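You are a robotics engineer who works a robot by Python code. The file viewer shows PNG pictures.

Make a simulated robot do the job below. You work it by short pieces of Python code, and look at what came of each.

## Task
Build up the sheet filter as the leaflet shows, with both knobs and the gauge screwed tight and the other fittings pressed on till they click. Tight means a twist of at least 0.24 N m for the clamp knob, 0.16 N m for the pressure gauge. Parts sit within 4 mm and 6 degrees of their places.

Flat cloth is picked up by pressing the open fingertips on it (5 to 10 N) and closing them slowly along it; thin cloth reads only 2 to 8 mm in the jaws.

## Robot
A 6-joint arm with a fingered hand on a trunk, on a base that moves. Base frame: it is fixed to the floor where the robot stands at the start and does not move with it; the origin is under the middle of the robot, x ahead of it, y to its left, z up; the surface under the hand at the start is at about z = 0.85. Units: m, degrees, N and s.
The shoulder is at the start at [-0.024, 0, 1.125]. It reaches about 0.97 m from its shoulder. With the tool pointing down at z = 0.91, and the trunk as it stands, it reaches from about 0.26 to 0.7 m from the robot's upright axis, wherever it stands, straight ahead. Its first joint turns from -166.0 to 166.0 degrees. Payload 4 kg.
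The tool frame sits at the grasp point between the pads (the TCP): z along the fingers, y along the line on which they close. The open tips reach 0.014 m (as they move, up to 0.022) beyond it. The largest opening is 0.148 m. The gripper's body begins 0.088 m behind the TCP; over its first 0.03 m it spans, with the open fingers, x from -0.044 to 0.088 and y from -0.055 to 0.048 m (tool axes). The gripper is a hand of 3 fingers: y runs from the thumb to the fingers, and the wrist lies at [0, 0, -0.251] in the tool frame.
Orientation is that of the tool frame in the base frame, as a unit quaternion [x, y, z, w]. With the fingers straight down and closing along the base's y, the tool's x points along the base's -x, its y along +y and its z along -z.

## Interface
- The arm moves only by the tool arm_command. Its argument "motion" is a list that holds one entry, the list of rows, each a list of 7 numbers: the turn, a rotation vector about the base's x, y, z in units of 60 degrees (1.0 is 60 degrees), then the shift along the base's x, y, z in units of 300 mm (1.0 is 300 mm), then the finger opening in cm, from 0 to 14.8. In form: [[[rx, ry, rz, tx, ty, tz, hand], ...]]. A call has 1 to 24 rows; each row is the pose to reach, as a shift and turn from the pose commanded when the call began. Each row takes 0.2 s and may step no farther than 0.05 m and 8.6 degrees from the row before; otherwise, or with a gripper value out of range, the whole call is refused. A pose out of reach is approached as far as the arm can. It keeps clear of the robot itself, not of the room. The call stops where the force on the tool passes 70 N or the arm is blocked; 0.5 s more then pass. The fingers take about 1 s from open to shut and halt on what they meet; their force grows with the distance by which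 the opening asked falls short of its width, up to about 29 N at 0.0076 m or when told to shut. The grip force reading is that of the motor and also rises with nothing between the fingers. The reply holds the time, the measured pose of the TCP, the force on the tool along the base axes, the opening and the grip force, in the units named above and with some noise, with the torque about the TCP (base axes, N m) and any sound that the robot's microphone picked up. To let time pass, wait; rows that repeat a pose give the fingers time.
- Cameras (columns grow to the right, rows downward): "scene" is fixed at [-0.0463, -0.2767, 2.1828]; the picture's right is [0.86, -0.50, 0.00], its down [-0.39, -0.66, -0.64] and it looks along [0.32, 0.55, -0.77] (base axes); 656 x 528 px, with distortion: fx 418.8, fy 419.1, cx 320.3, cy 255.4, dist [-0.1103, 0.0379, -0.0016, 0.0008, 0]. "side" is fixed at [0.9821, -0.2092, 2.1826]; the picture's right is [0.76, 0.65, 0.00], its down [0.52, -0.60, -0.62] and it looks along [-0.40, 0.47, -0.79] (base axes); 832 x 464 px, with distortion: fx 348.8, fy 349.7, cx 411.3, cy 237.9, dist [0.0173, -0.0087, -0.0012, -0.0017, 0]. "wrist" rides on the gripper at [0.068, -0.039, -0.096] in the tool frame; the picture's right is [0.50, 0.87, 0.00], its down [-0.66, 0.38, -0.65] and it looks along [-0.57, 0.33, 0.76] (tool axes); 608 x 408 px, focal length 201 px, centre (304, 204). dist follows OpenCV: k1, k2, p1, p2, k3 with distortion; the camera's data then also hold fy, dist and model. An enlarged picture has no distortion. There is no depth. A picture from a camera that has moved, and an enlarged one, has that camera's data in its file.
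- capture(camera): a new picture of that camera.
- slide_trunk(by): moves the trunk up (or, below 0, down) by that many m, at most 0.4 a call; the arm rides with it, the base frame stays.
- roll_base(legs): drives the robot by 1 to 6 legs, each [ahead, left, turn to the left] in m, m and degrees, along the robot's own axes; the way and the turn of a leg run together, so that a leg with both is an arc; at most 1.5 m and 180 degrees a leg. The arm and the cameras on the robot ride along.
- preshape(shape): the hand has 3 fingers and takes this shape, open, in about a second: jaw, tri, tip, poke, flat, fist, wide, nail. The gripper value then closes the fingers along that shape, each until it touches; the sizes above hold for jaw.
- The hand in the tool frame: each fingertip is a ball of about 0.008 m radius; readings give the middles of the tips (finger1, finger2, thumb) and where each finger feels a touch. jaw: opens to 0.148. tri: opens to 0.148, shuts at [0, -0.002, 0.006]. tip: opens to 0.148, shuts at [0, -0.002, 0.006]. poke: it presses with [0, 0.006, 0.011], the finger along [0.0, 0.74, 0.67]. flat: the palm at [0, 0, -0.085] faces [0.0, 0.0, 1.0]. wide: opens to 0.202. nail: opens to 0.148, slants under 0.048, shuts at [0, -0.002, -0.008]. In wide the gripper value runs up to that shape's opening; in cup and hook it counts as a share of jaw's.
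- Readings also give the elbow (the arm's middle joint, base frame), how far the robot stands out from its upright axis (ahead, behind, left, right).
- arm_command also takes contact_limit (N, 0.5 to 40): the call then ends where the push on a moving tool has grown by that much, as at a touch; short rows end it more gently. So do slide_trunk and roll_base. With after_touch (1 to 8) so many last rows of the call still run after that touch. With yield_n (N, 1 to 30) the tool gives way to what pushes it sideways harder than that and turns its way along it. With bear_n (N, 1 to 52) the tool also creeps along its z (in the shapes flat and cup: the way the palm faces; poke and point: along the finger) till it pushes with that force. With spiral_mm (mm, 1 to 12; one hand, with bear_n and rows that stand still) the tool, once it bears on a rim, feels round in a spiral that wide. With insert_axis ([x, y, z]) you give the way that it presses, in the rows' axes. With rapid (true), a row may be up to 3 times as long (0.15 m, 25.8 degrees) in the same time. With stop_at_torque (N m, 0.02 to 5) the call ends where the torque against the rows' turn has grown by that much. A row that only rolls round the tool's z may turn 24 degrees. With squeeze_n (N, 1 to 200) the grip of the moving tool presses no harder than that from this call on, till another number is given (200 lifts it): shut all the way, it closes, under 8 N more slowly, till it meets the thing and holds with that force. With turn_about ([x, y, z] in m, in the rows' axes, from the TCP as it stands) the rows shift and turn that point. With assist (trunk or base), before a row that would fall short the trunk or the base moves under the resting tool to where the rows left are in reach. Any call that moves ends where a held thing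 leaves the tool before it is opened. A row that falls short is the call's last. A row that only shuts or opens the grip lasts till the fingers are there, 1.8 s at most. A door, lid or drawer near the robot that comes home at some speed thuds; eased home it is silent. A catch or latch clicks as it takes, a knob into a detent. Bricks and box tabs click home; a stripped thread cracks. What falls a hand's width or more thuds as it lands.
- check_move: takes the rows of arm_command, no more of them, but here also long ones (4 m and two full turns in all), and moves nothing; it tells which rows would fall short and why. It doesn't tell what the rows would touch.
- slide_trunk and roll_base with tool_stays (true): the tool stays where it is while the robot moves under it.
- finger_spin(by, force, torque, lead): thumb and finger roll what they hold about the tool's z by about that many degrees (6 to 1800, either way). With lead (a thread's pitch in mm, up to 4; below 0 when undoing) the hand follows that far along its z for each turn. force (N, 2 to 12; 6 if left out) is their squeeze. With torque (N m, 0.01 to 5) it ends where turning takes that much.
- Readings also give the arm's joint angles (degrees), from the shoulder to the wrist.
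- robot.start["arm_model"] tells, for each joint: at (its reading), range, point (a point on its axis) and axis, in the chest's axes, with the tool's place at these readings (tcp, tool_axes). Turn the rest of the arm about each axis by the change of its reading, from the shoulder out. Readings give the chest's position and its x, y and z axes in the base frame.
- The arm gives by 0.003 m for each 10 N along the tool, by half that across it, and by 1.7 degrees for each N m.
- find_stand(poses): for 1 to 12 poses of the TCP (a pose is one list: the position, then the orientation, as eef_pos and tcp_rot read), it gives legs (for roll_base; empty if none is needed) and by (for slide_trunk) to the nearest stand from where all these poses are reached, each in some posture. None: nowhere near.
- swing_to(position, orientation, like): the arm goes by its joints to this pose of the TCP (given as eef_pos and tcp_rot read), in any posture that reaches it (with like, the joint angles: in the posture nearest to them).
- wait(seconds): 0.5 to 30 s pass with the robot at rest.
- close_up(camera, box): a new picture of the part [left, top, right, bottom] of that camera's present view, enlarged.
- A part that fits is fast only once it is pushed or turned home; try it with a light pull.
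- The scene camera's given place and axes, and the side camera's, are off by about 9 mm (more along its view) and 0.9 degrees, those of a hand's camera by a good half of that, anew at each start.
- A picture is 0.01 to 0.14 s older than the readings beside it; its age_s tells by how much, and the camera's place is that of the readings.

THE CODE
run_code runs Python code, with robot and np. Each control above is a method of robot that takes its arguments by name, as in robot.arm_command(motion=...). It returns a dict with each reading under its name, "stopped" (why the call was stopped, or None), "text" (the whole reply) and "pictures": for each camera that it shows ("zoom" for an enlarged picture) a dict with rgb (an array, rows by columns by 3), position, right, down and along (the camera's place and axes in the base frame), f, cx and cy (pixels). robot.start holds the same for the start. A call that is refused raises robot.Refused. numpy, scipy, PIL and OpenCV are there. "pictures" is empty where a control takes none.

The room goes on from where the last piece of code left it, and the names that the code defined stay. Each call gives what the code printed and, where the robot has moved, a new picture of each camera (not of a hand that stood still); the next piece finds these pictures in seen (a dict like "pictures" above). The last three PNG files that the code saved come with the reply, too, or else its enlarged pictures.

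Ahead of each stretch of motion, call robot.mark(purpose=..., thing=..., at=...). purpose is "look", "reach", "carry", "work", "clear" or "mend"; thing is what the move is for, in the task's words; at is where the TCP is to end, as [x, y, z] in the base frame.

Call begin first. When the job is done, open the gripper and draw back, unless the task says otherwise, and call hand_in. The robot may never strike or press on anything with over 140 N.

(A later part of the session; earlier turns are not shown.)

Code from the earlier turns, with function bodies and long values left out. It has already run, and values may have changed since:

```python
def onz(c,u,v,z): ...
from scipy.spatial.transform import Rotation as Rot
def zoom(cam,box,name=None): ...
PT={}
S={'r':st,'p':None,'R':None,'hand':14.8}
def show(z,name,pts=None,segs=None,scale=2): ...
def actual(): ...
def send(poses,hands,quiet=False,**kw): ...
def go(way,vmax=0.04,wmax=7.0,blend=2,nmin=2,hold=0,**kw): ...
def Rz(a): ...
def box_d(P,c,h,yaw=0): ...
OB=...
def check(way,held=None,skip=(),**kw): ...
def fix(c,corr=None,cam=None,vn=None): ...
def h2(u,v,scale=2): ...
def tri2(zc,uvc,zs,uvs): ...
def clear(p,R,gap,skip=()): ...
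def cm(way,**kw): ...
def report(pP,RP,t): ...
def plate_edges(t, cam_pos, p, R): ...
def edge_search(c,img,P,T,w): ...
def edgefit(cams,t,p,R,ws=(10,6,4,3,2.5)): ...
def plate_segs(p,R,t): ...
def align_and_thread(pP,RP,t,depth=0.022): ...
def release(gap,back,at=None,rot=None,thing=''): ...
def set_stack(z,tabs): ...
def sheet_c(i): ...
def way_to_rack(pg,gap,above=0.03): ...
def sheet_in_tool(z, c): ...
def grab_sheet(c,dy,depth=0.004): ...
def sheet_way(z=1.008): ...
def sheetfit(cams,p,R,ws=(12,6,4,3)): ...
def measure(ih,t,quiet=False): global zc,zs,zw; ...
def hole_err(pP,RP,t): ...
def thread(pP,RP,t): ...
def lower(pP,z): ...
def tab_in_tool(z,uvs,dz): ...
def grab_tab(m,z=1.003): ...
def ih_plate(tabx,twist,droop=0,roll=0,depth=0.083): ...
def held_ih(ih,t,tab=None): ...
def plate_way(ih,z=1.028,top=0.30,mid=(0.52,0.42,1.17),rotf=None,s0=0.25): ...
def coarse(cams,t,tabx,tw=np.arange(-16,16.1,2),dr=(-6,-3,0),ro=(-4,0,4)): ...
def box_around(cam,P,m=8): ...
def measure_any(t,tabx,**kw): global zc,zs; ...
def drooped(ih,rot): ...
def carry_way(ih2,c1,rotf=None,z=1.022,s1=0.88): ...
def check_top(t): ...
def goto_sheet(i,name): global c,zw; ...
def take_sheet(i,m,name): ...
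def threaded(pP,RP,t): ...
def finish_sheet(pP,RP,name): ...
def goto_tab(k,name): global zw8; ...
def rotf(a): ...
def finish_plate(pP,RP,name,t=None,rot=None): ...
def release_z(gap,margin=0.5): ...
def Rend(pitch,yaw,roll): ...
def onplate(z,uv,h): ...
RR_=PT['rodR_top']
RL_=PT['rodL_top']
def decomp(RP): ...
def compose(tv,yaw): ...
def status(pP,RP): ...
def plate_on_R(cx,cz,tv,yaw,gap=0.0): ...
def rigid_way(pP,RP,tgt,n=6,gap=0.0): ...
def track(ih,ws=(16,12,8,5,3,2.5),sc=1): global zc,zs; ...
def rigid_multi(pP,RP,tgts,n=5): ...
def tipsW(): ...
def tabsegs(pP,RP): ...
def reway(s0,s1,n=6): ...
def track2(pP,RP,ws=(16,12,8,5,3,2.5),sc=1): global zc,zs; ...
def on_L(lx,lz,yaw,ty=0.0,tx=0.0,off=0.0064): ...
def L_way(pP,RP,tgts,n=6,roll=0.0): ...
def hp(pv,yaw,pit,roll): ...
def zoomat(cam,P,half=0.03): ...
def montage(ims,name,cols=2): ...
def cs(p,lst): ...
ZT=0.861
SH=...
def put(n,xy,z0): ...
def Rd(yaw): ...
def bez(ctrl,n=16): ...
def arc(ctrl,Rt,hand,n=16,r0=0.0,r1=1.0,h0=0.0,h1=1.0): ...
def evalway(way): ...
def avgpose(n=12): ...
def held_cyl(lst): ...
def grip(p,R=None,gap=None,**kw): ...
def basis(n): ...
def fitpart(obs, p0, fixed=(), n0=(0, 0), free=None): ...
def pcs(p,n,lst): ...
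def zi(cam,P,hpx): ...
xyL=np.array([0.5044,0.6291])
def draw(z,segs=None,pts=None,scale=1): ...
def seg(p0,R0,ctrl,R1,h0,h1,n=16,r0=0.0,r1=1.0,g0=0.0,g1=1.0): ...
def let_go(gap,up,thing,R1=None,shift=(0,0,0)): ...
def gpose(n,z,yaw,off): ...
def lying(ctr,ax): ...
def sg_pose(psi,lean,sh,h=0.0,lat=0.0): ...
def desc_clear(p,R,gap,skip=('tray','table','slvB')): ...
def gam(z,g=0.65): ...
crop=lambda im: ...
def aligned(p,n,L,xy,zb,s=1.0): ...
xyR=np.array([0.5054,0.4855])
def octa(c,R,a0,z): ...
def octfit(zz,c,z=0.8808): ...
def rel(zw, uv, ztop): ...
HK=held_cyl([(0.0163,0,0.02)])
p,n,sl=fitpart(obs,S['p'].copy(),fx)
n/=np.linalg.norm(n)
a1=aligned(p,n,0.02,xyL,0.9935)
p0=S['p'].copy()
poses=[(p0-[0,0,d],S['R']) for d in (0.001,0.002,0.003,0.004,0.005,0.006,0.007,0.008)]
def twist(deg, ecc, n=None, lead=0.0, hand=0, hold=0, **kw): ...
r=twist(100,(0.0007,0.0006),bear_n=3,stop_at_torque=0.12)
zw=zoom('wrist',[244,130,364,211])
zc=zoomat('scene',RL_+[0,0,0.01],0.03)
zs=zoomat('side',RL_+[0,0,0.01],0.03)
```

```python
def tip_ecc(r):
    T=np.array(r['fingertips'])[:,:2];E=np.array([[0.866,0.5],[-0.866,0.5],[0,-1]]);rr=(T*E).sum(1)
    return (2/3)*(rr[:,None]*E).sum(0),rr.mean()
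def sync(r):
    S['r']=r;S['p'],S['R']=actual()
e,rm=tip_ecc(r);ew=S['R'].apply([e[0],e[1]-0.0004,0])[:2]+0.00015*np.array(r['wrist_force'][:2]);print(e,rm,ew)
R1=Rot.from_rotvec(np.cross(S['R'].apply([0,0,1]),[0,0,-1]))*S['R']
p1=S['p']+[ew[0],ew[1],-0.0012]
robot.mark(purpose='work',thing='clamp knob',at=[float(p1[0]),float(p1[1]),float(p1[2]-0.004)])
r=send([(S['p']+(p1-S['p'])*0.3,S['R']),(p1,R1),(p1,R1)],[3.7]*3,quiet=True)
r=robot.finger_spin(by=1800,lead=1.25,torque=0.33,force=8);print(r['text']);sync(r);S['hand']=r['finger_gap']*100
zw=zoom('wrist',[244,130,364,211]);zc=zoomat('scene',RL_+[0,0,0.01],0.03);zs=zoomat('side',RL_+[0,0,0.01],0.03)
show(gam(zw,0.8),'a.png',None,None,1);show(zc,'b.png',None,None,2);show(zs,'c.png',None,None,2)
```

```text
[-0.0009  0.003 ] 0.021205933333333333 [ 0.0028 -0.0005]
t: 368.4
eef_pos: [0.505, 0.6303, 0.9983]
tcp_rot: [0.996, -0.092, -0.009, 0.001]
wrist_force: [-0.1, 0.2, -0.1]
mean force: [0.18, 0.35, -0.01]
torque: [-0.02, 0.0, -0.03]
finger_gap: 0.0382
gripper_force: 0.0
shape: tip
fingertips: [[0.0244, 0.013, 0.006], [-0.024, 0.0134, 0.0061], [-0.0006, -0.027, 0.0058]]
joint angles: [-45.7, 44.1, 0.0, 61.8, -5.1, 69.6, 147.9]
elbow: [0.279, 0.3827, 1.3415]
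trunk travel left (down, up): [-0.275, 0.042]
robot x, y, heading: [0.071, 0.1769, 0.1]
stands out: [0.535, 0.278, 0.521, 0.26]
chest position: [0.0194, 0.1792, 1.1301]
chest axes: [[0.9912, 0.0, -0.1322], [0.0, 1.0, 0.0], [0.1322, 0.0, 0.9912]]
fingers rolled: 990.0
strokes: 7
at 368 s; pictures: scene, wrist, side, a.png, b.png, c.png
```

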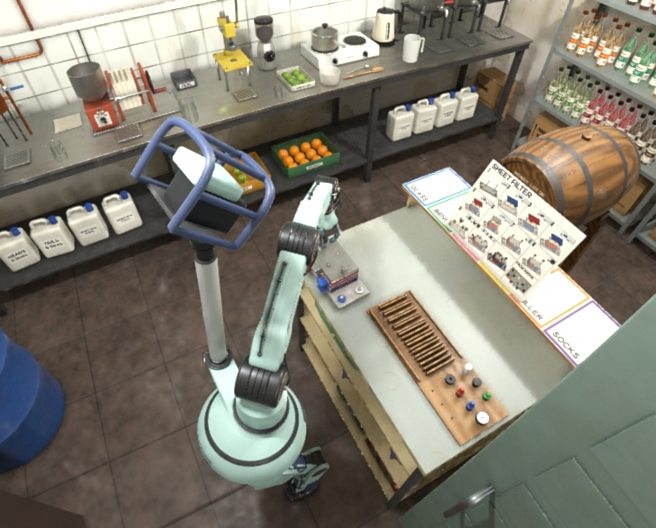

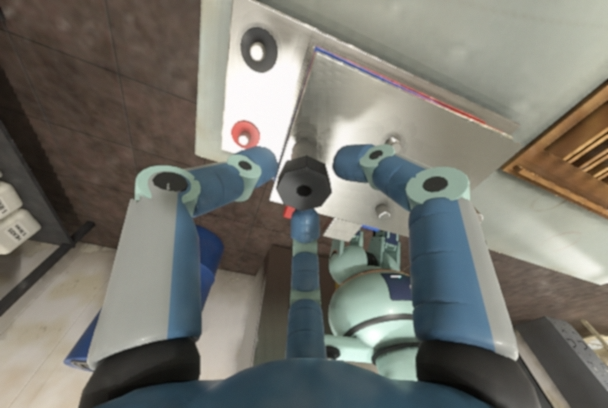

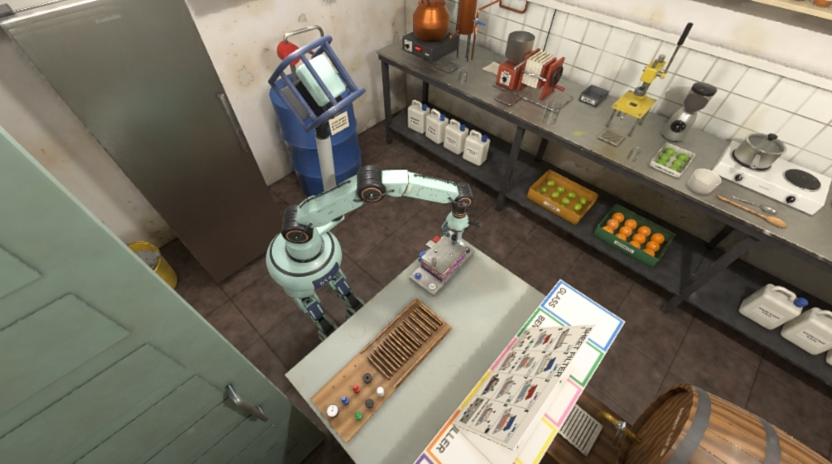

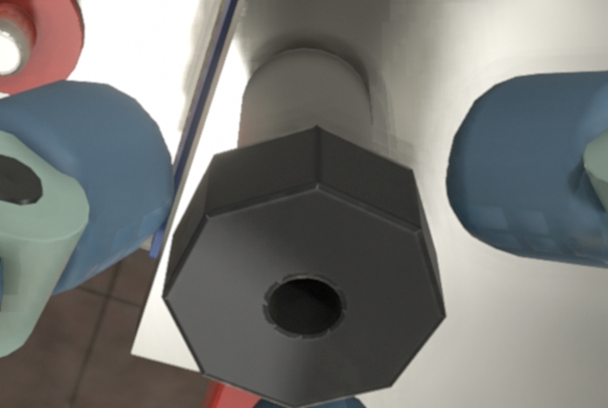

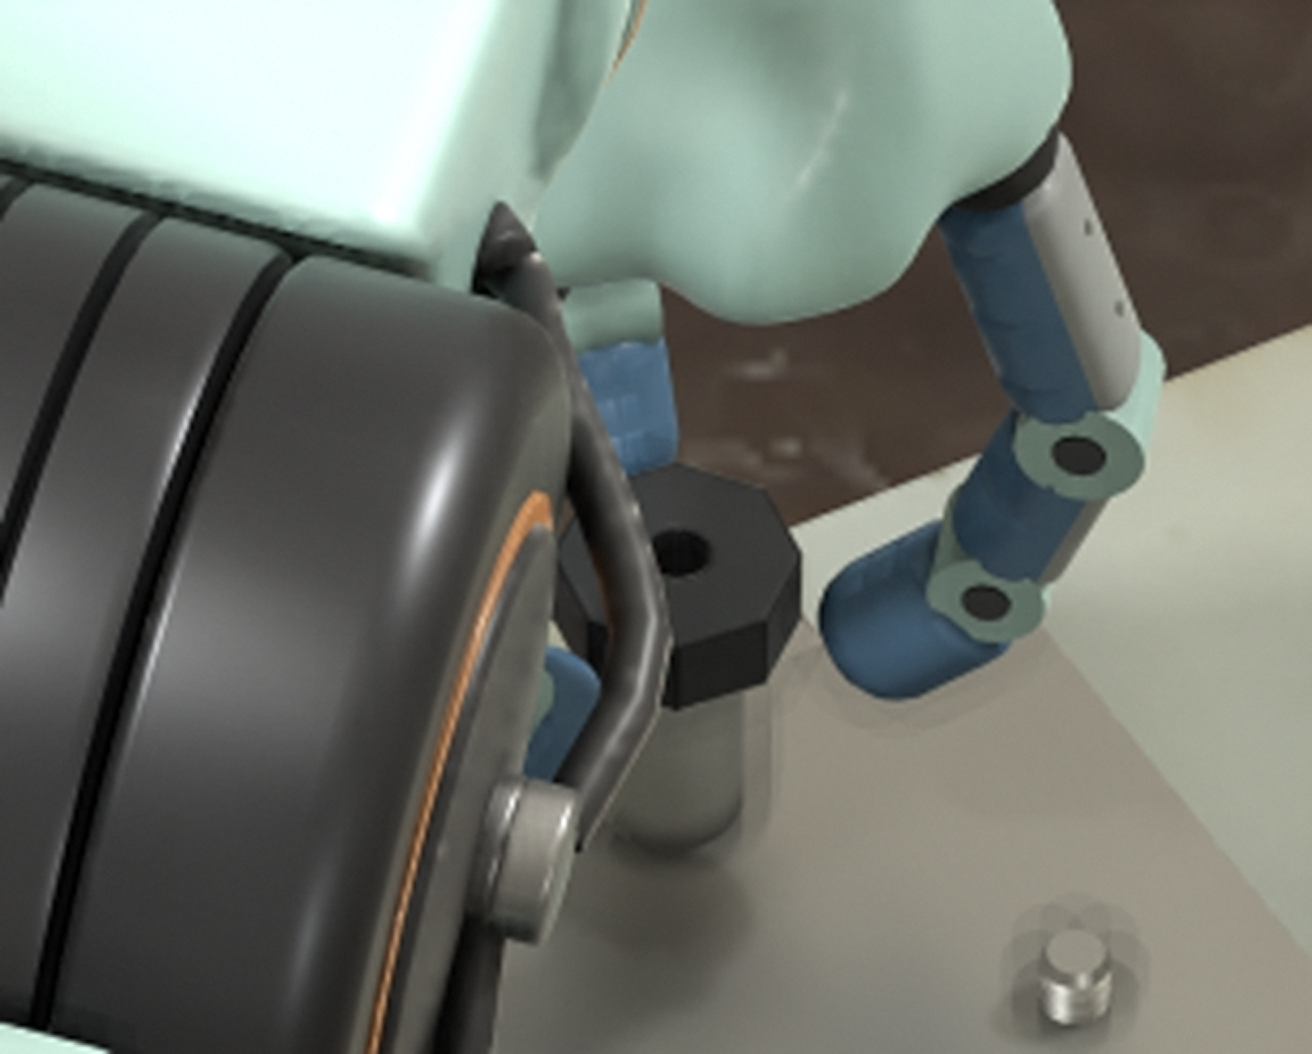

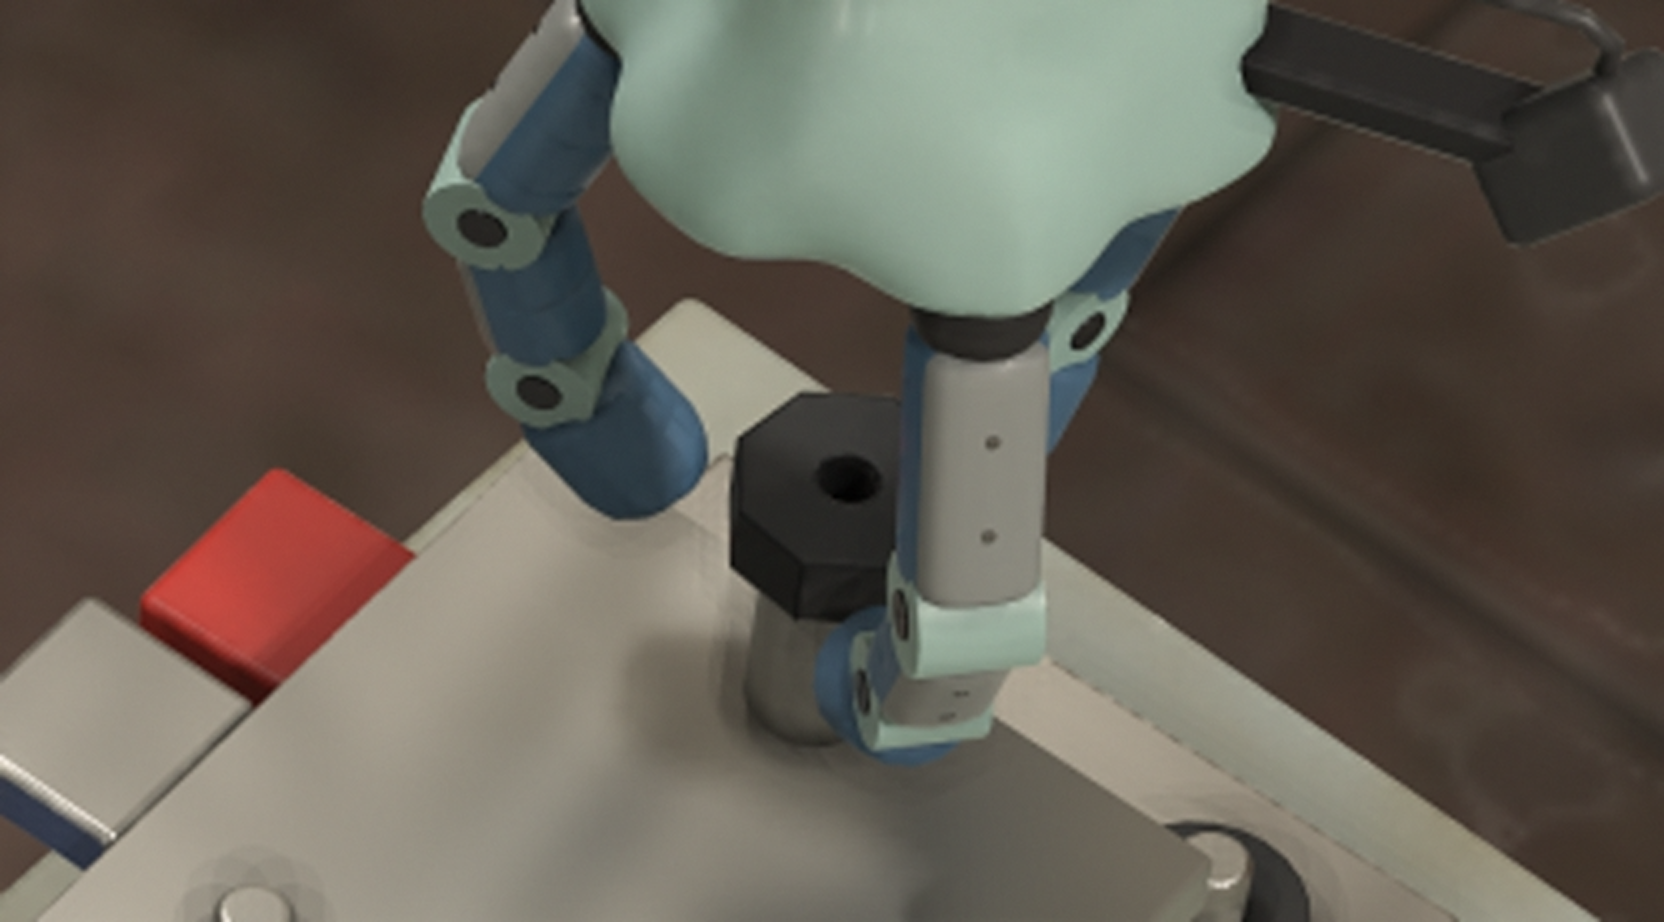

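```python
print(r['stopped'],{k:v for k,v in r.items() if k not in('text','pictures')}.keys())
print(tri2(zc,(680,553),zs,(848,478)),S['p'])
```

```text
None dict_keys(['stopped', 't', 'eef_pos', 'tcp_rot', 'wrist_force', 'mean force', 'torque', 'finger_gap', 'gripper_force', 'shape', 'fingertips', 'joint angles', 'elbow', 'trunk travel left (down, up)', 'robot x, y, heading', 'stands out', 'chest position', 'chest axes', 'fingers rolled', 'strokes'])
(array([0.5049, 0.6287, 1.0004]), [np.float64(0.0001961010282237024), np.float64(0.000196101028223328)]) [0.5057 0.6285 0.9996]
at 368 s; pictures: none, as the robot has not moved
```

```python
r=robot.finger_spin(by=1800,lead=1.25,torque=0.33,force=8);print(r['text']);sync(r);S['hand']=r['finger_gap']*100
zw=zoom('wrist',[244,130,364,211]);zc=zoomat('scene',RL_+[0,0,0.01],0.03);zs=zoomat('side',RL_+[0,0,0.01],0.03)
show(gam(zw,0.8),'a.png',None,None,1);show(zc,'b.png',None,None,2);show(zs,'c.png',None,None,2)
```

```text
t: 420.9
eef_pos: [0.504, 0.6321, 0.9958]
tcp_rot: [0.601, 0.799, -0.006, -0.011]
wrist_force: [-0.7, 0.3, 0.2]
mean force: [-0.21, 0.55, -0.03]
torque: [-0.02, -0.03, -0.01]
finger_gap: 0.0405
gripper_force: 0.0
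shape: tip
fingertips: [[0.0238, 0.0142, 0.0053], [-0.024, 0.0134, 0.0061], [0.0, -0.0275, 0.0063]]
joint angles: [-45.7, 44.5, 0.0, 61.7, -4.6, 69.4, 30.9]
elbow: [0.2813, 0.3858, 1.3373]
trunk travel left (down, up): [-0.275, 0.042]
robot x, y, heading: [0.071, 0.1769, 0.1]
stands out: [0.493, 0.278, 0.533, 0.26]
chest position: [0.0194, 0.1792, 1.1301]
chest axes: [[0.9912, 0.0, -0.1322], [0.0, 1.0, 0.0], [0.1322, 0.0, 0.9912]]
fingers rolled: 424.0
strokes: 6
stopped: the twist at the wrist rose to the torque asked for
at 421 s; pictures: scene, wrist, side, a.png, b.png, c.png
```

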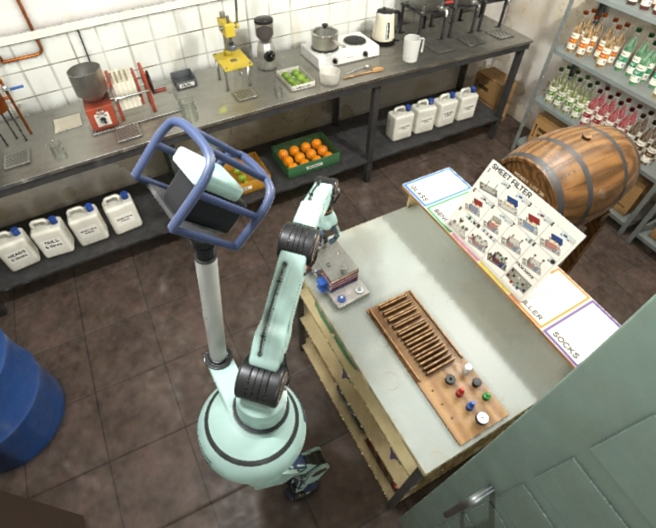

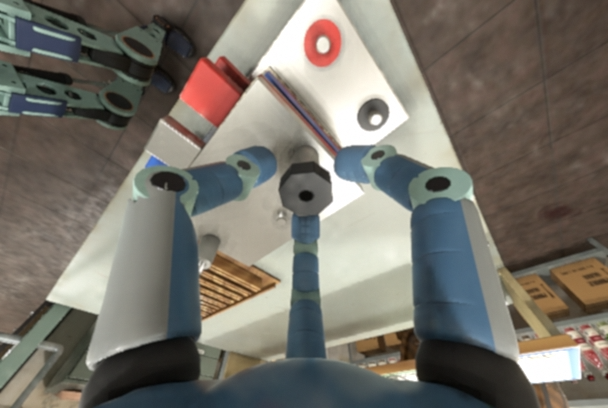

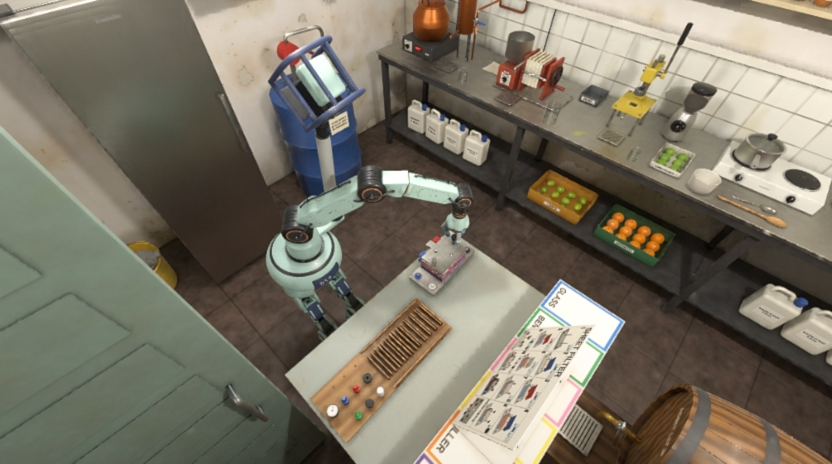

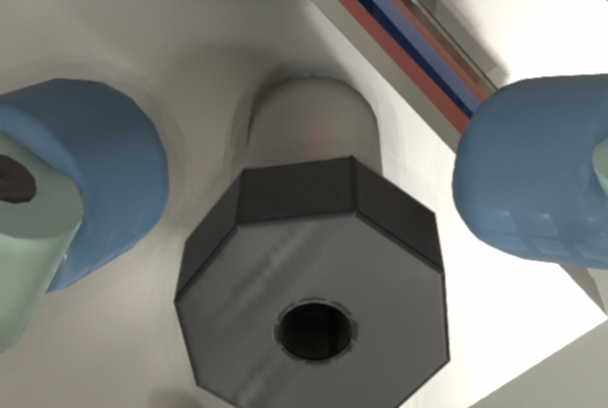

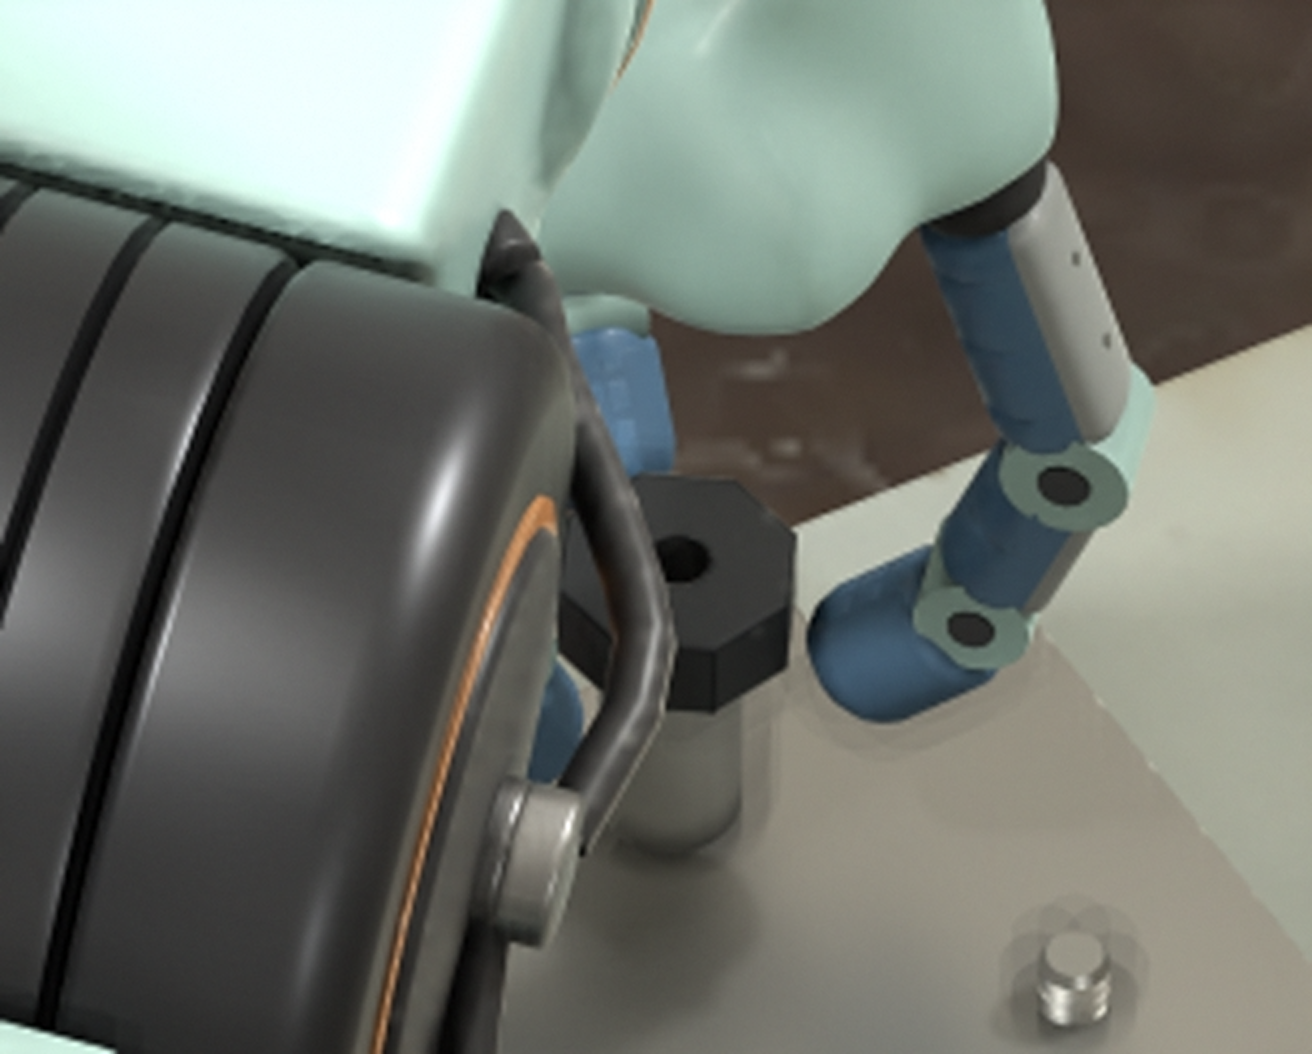

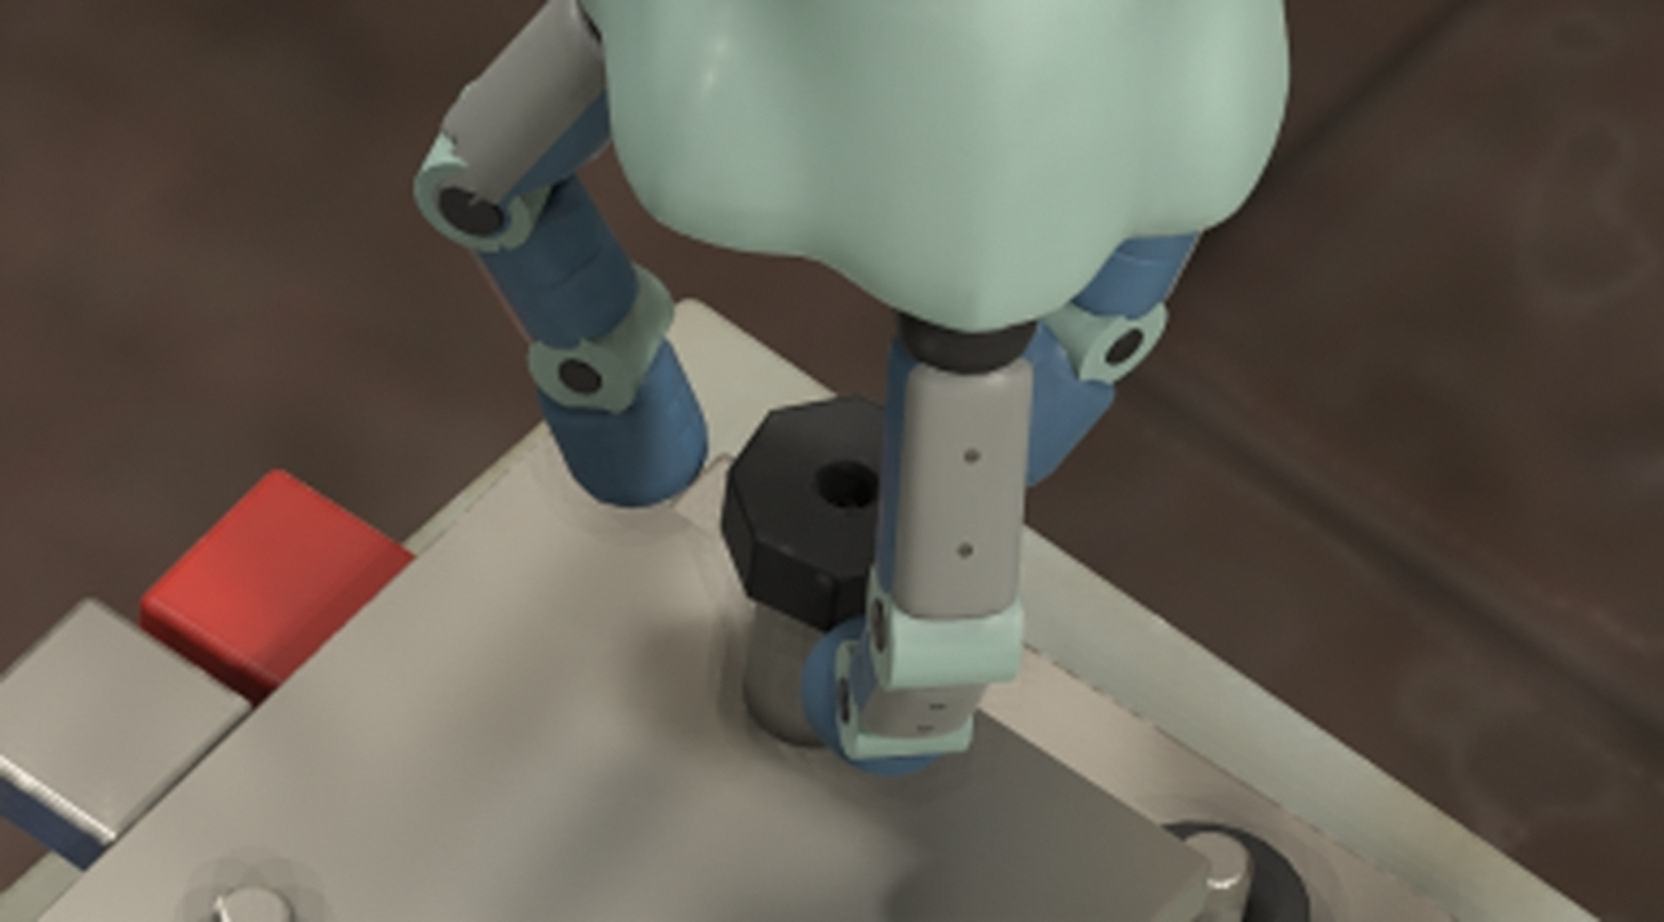

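```python
print(tri2(zc,(679,559),zs,(847,484)))
put('knobA',xyL,0.9795)
DZ=-0.0023
for yaw in (19.2,-25.8,-70.8,-115.8): print(yaw,clear(*gpose('knobB',0.8808+DZ,yaw,0),4.2,skip=('knobB',)))
```

```text
(array([0.5048, 0.6288, 0.999 ]), [np.float64(0.00012428260563224311), np.float64(0.00012428260563227109)])
19.2 [(-0.0, 'rack'), (1.4, 'red'), (3.5, 'tray')]
-25.8 [(-0.7, 'rack'), (1.0, 'white'), (1.6, 'red')]
-70.8 [(-8.4, 'rack'), (3.5, 'tray'), (10.5, 'table')]
-115.8 [(-9.4, 'red'), (3.5, 'tray'), (7.0, 'rack')]
at 421 s; pictures: none, as the robot has not moved
```

```python
zc4=zoomat('scene',[0.61,-0.01,0.88],0.07);zs4=zoomat('side',[0.61,-0.01,0.88],0.07)
sg=cs(PT['white'],[(0.899,0.018),(0.893,0.025),(0.873,0.025),(0.861,0.022)])+cs(PT['red'],[(0.9077,0.012),(0.88,0.0235),(0.861,0.0235)])+cs(PT['black'],[(0.8838,0.027),(0.875,0.027),(0.861,0.022)])
show(zc4,'b.png',None,sg,2);show(zs4,'c.png',None,sg,2)
```

```text
at 421 s; pictures: b.png, c.png
```

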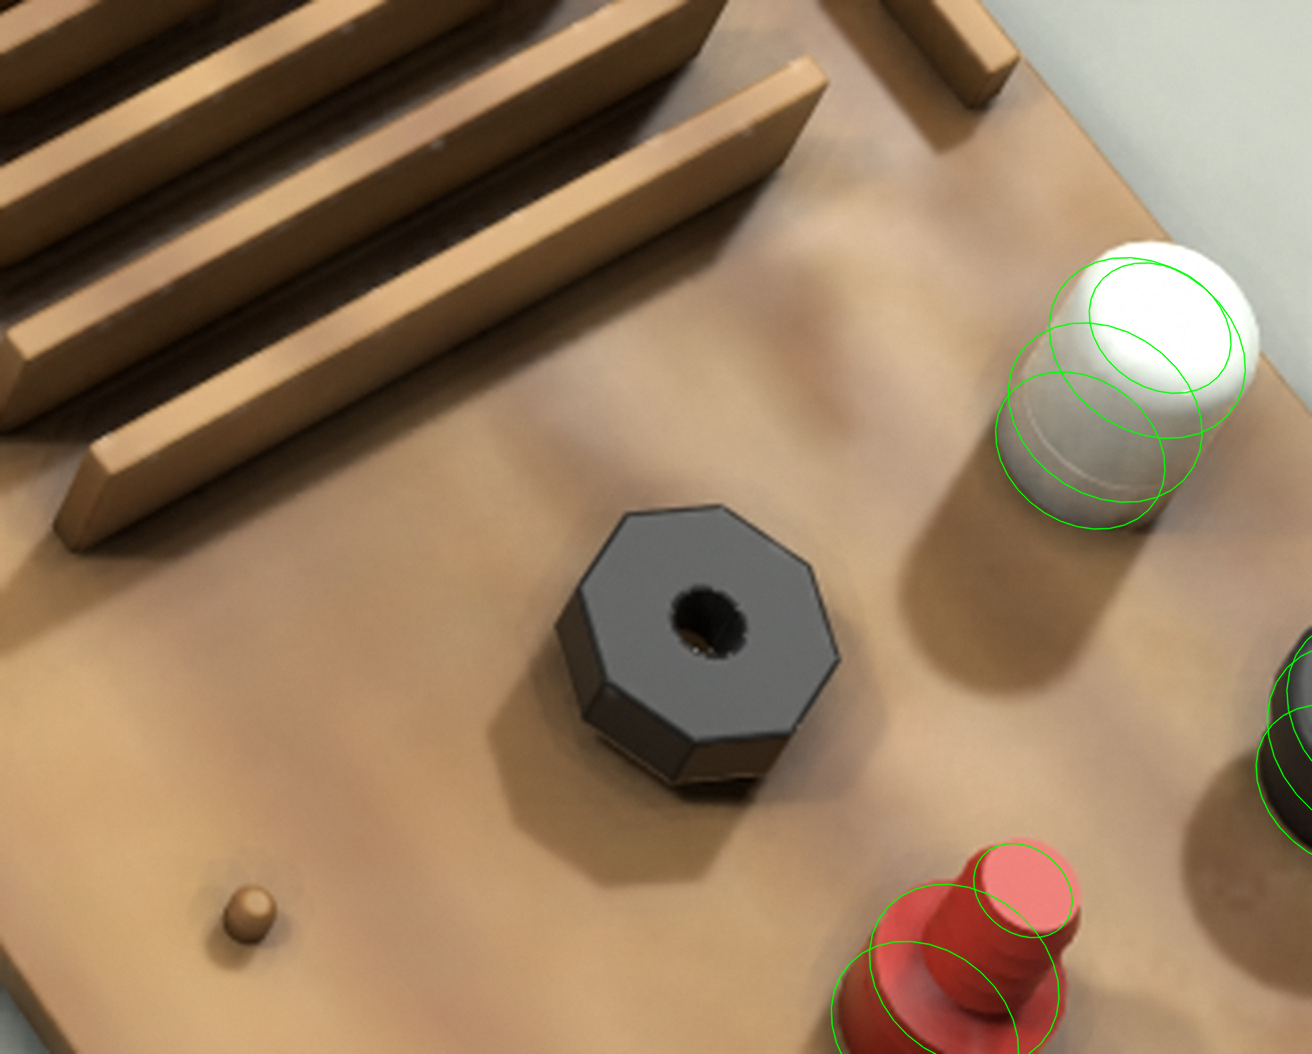

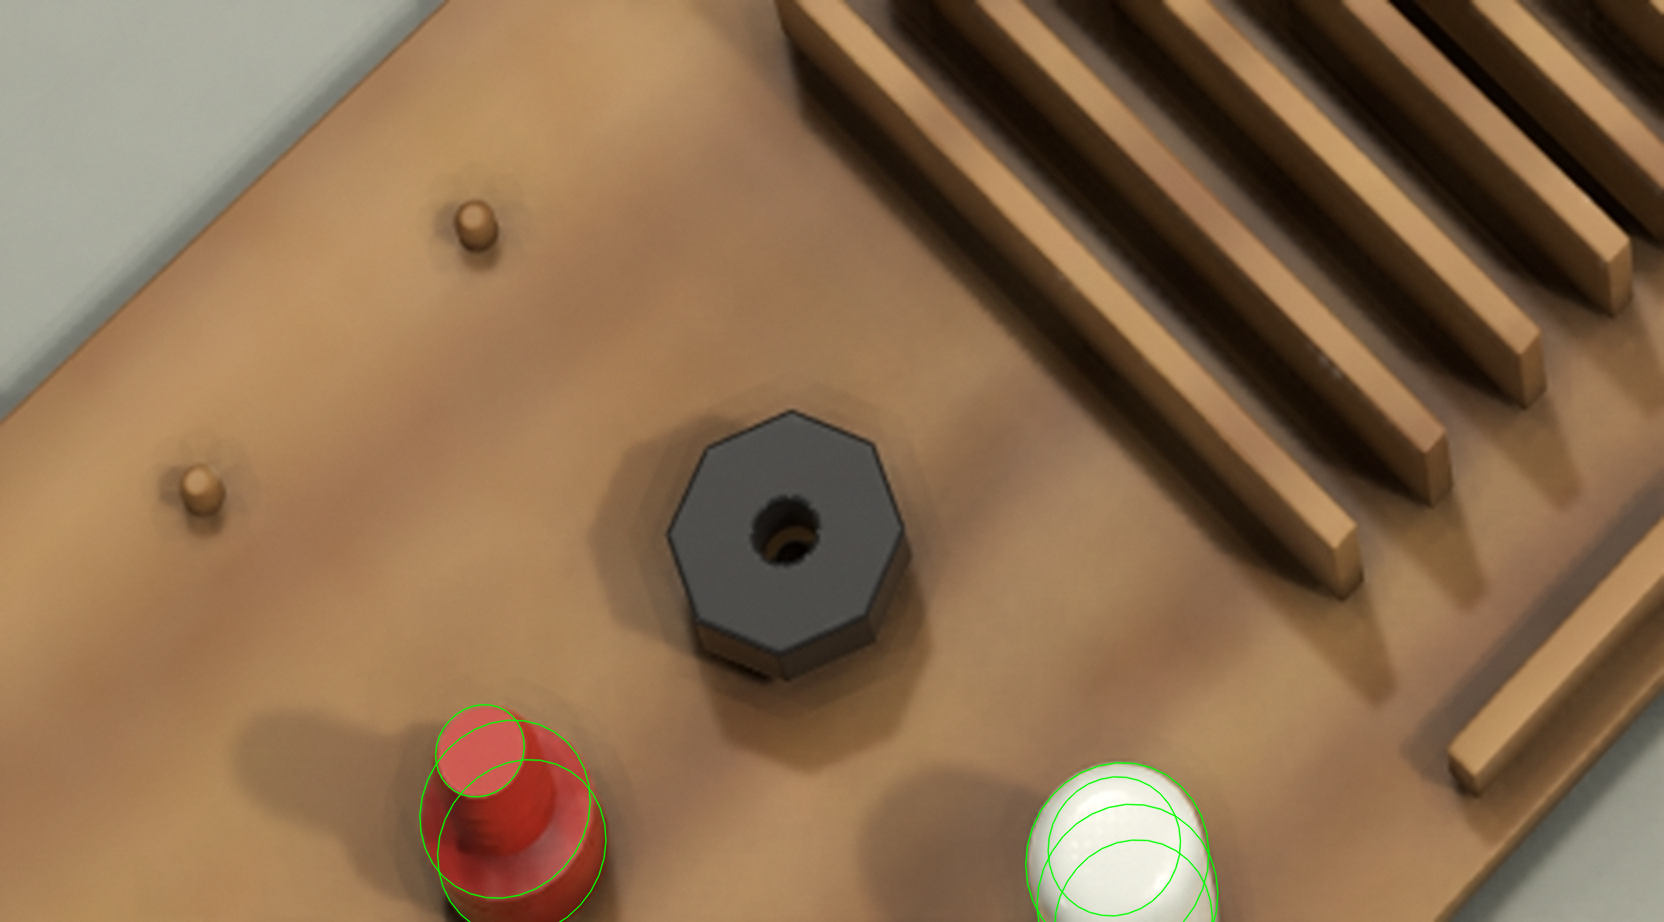

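```python
c1=tri2(zc4,(830,80),zs4,(1333,545))[0];c2=onz(fix(zc4),*h2(110,473),c1[2]);print(c1,c2)
yw=np.degrees(np.arctan2(*(c1-c2)[[1,0]]));cm_=(c1+c2)/2;ctr_=cm_+Rz(yw).apply([0,0.16,0]);hz=(c1[2]-0.85)/2
OB['rack']=lambda P:box_d(P,[ctr_[0],ctr_[1],0.85+hz],[np.linalg.norm(c1-c2)/2,0.16,hz],yw)
PT['white']=np.array([0.6772,-0.0241,0.902]);SH['white']=[(0.0122,0,0.041)];put('white',PT['white'],ZT)
for yaw in np.arange(-100,30,7.5)+0.0: print(yaw,desc_clear(*gpose('knobB',0.8808+DZ+0.0012,yaw,0),3.9,skip=('knobB','tray','table')))
```

```text
[0.6694 0.0265 0.8878] [0.5506 0.0313 0.8878]
-100.0 (2.7, 'red')
-92.5 (6.7, 'rack')
-85.0 (4.4, 'rack')
-77.5 (2.7, 'rack')
-70.0 (1.7, 'rack')
-62.5 (1.4, 'rack')
-55.0 (1.7, 'rack')
-47.5 (2.7, 'rack')
-40.0 (1.9, 'white')
-32.5 (0.6, 'white')
-25.0 (1.7, 'white')
-17.5 (-3.7, 'red')
-10.0 (-9.3, 'red')
-2.5 (-12.2, 'red')
5.0 (-8.5, 'red')
12.5 (-2.6, 'red')
20.0 (2.7, 'red')
27.5 (6.7, 'rack')
at 421 s; pictures: none, as the robot has not moved
```

```python
pg,Rg=gpose('knobB',0.8808+DZ+0.0012,-93.3,0);ph=pg+[0,0,0.035]
p1=S['p']+[0,0,0.022]
way=[(p1,S['R'],4.05)]+seg(p1,S['R'],[p1+[0,-0.01,0.05],[0.55,0.28,1.06],ph+[0,0.0,0.13],ph],Rg,4.05,4.05)
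S['hand']=4.05
check(way,vmax=0.045)
robot.mark(purpose='reach',thing='clamp knob',at=[float(a) for a in pg])
r=go(way,vmax=0.045,hold=1)
zw=zoom('wrist',[234,105,374,199])
sg=[octa(PT['knobB'],0.0164,41.7,z) for z in (0.8808,)]+cs(PT['knobB'],[(0.8808,0.0085)])
show(zw,'a.png',None,sg,2)
```

```text
rows 18 ikerr 0.0 qend [ 20.  40.   0.  82.   3.  51. -19.] max dq [5. 5. 0. 7. 1. 2. 5.] min|q6| 51.0
   [(('hand', 'knobA'), np.float64(1.5), 0), (('hand', 'red'), np.float64(14.2), 17), (('hand', 'slvA'), np.float64(15.0), 0), (('hand', 'rodL'), np.float64(15.0), 0), (('hand', 'knobB'), np.float64(21.9), 17), (('hand', 'rack'), np.float64(25.5), 17)]
t: 425.1 | eef_pos: [0.6096, -0.0227, 0.9149] | tcp_rot: [0.728, 0.686, -0.001, 0.001] | wrist_force: [-0.4, -0.1, 0.2] | torque: [0.02, 0.02, 0.02] | finger_gap: 0.0409 | gripper_force: 0.0 | fingertips: [[0.0238, 0.0142, 0.0053], [-0.0241, 0.0147, 0.0059], [0.0, -0.0275, 0.0063]] | joint angles: [19.9, 40.1, 0.0, 81.3, 3.2, 51.4, -18.4] | joints allow a turn about the tool's z of: [190.0, -150.0] | robot x, y, heading: [0.071, 0.1769, 0.1]
  actual [ 0.6083 -0.0219  0.9147] err mm [ 0.3 -0.3  0. ] deg [-0.08 -0.05 -0.01] stopped: None
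at 425 s; pictures: scene, wrist, side, a.png
```

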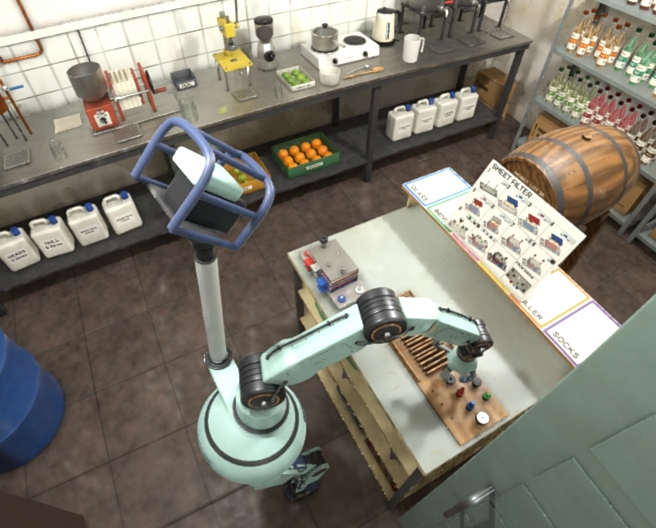

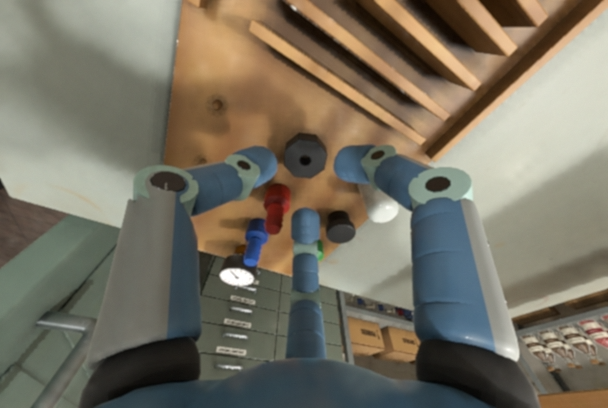

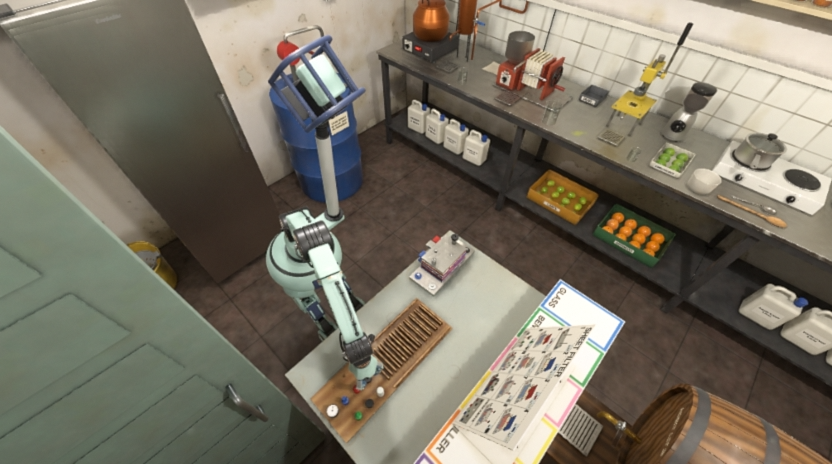

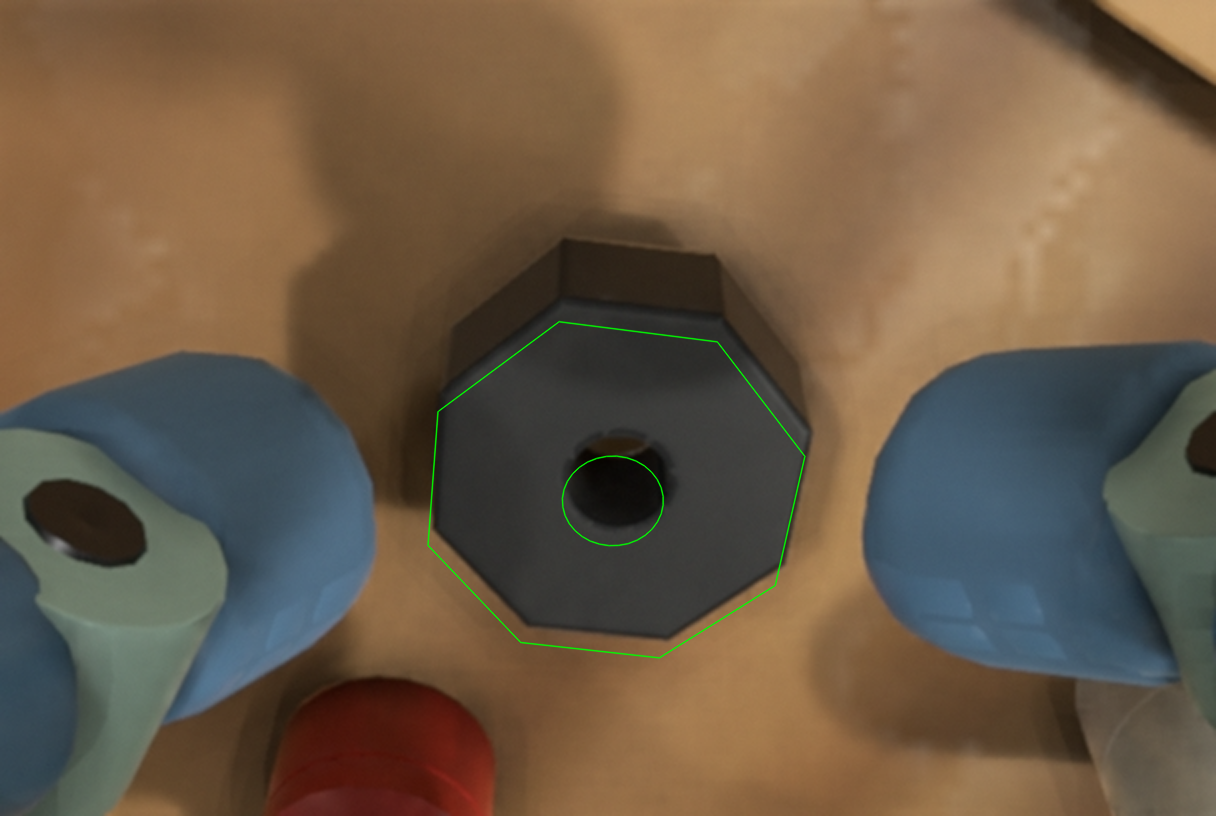

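```python
d=rel(zw,(620,480),0.8808+DZ);print(d*1e3)
pg2=np.array([S['p'][0]+0.7*d[0],S['p'][1]+0.7*d[1],pg[2]])
r=grip(pg2,gap=4.05,squeeze_n=10)
e,rm=tip_ecc(r);print(e*1e3,rm)
if 0.022<r['finger_gap']<0.033:
    del OB['knobB']
    pg=S['p'].copy();Rt=Rd(0);ph=np.array([*xyR,0.9915+0.020+0.005])-Rt.apply([e[0],e[1],0])
    way=[(pg+[0,0,0.03],S['R'],0)]+seg(pg+[0,0,0.03],S['R'],[pg+[0,0.0,0.13],[0.54,0.25,1.06],ph+[0,-0.03,0.04],ph],Rt,0,0,r0=0.1)
    check(way,held=HK,vmax=0.045)
    robot.mark(purpose='carry',thing='clamp knob',at=[float(a) for a in ph-[0,0,0.011]])
    r=go(way,vmax=0.045,hold=1);print(tip_ecc(r))
    zw=zoom('wrist',[244,130,364,211]);zc=zoomat('scene',RR_+[0,0,0.01],0.03);zs=zoomat('side',RR_+[0,0,0.01],0.03)
    show(gam(zw,0.8),'a.png',None,None,2);show(zc,'b.png',None,None,2);show(zs,'c.png',None,None,2)
```

```text
[ -0.0931   1.2874 -36.2277]
t: 427.4 | eef_pos: [0.6087, -0.02, 0.881] | tcp_rot: [0.728, 0.686, -0.001, 0.001] | wrist_force: [-0.1, 1.1, -0.2] | mean force: [-0.16, 0.0, 0.18] | torque: [0.01, -0.01, 0.0] | finger_gap: 0.029 | gripper_force: 9.8 | fingertips: [[0.0189, 0.0099, 0.0056], [-0.0202, 0.0113, 0.0055], [0.0, -0.0218, 0.0048]] | touch: [[0.0144, 0.009, 0.005], [-0.0141, 0.0092, 0.0057], [-0.001, -0.016, 0.0052]] | joint angles: [19.7, 43.2, 0.0, 82.0, 3.3, 47.6, -18.5] | joints allow a turn about the tool's z of: [190.0, -150.0] | robot x, y, heading: [0.071, 0.1769, 0.1]
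  actual [ 0.6086 -0.0211  0.8802] err mm [ 0.7 -0.4  0.5] deg [-0.21 -0.05  0.04] stopped: None
[-1.0541  0.2869] 0.022086866666666666
rows 17 ikerr 0.0 qend [-35.  27.   0.  89.  -5.  58. -52.] max dq [5. 4. 0. 3. 1. 3. 5.] min|q6| 49.0
   [(('held', 'rodR'), np.float64(4.5), 16), (('held', 'tray'), np.float64(5.9), 0), (('hand', 'red'), np.float64(10.5), 0), (('hand', 'rodR'), np.float64(10.8), 16), (('hand', 'tray'), np.float64(11.9), 0), (('held', 'table'), np.float64(12.9), 0)]
t: 431.2 | eef_pos: [0.5078, 0.4863, 1.015] | tcp_rot: [0.001, 1.0, 0.001, 0.0] | wrist_force: [-0.7, -0.4, -0.4] | torque: [-0.02, 0.01, 0.0] | finger_gap: 0.0298 | gripper_force: 11.1 | fingertips: [[0.0177, 0.0113, 0.0046], [-0.0202, 0.0113, 0.0055], [0.0, -0.0218, 0.0048]] | touch: [[0.0131, 0.0094, 0.0052], [-0.0138, 0.0081, 0.0055], [-0.0007, -0.0164, 0.0049]] | joint angles: [-35.2, 27.2, 0.0, 88.5, -5.0, 58.0, -52.3] | joints allow a turn about the tool's z of: [220.0, -120.0] | robot x, y, heading: [0.071, 0.1769, 0.1]
  actual [0.5074 0.4856 1.0152] err mm [ 3.1  0.4 -1.3] deg [ 0.17  0.08 -0.21] stopped: None
(array([-0.0012,  0.0002]), np.float64(0.021973799999999998))
at 431 s; pictures: scene, wrist, side, a.png, b.png, c.png
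```

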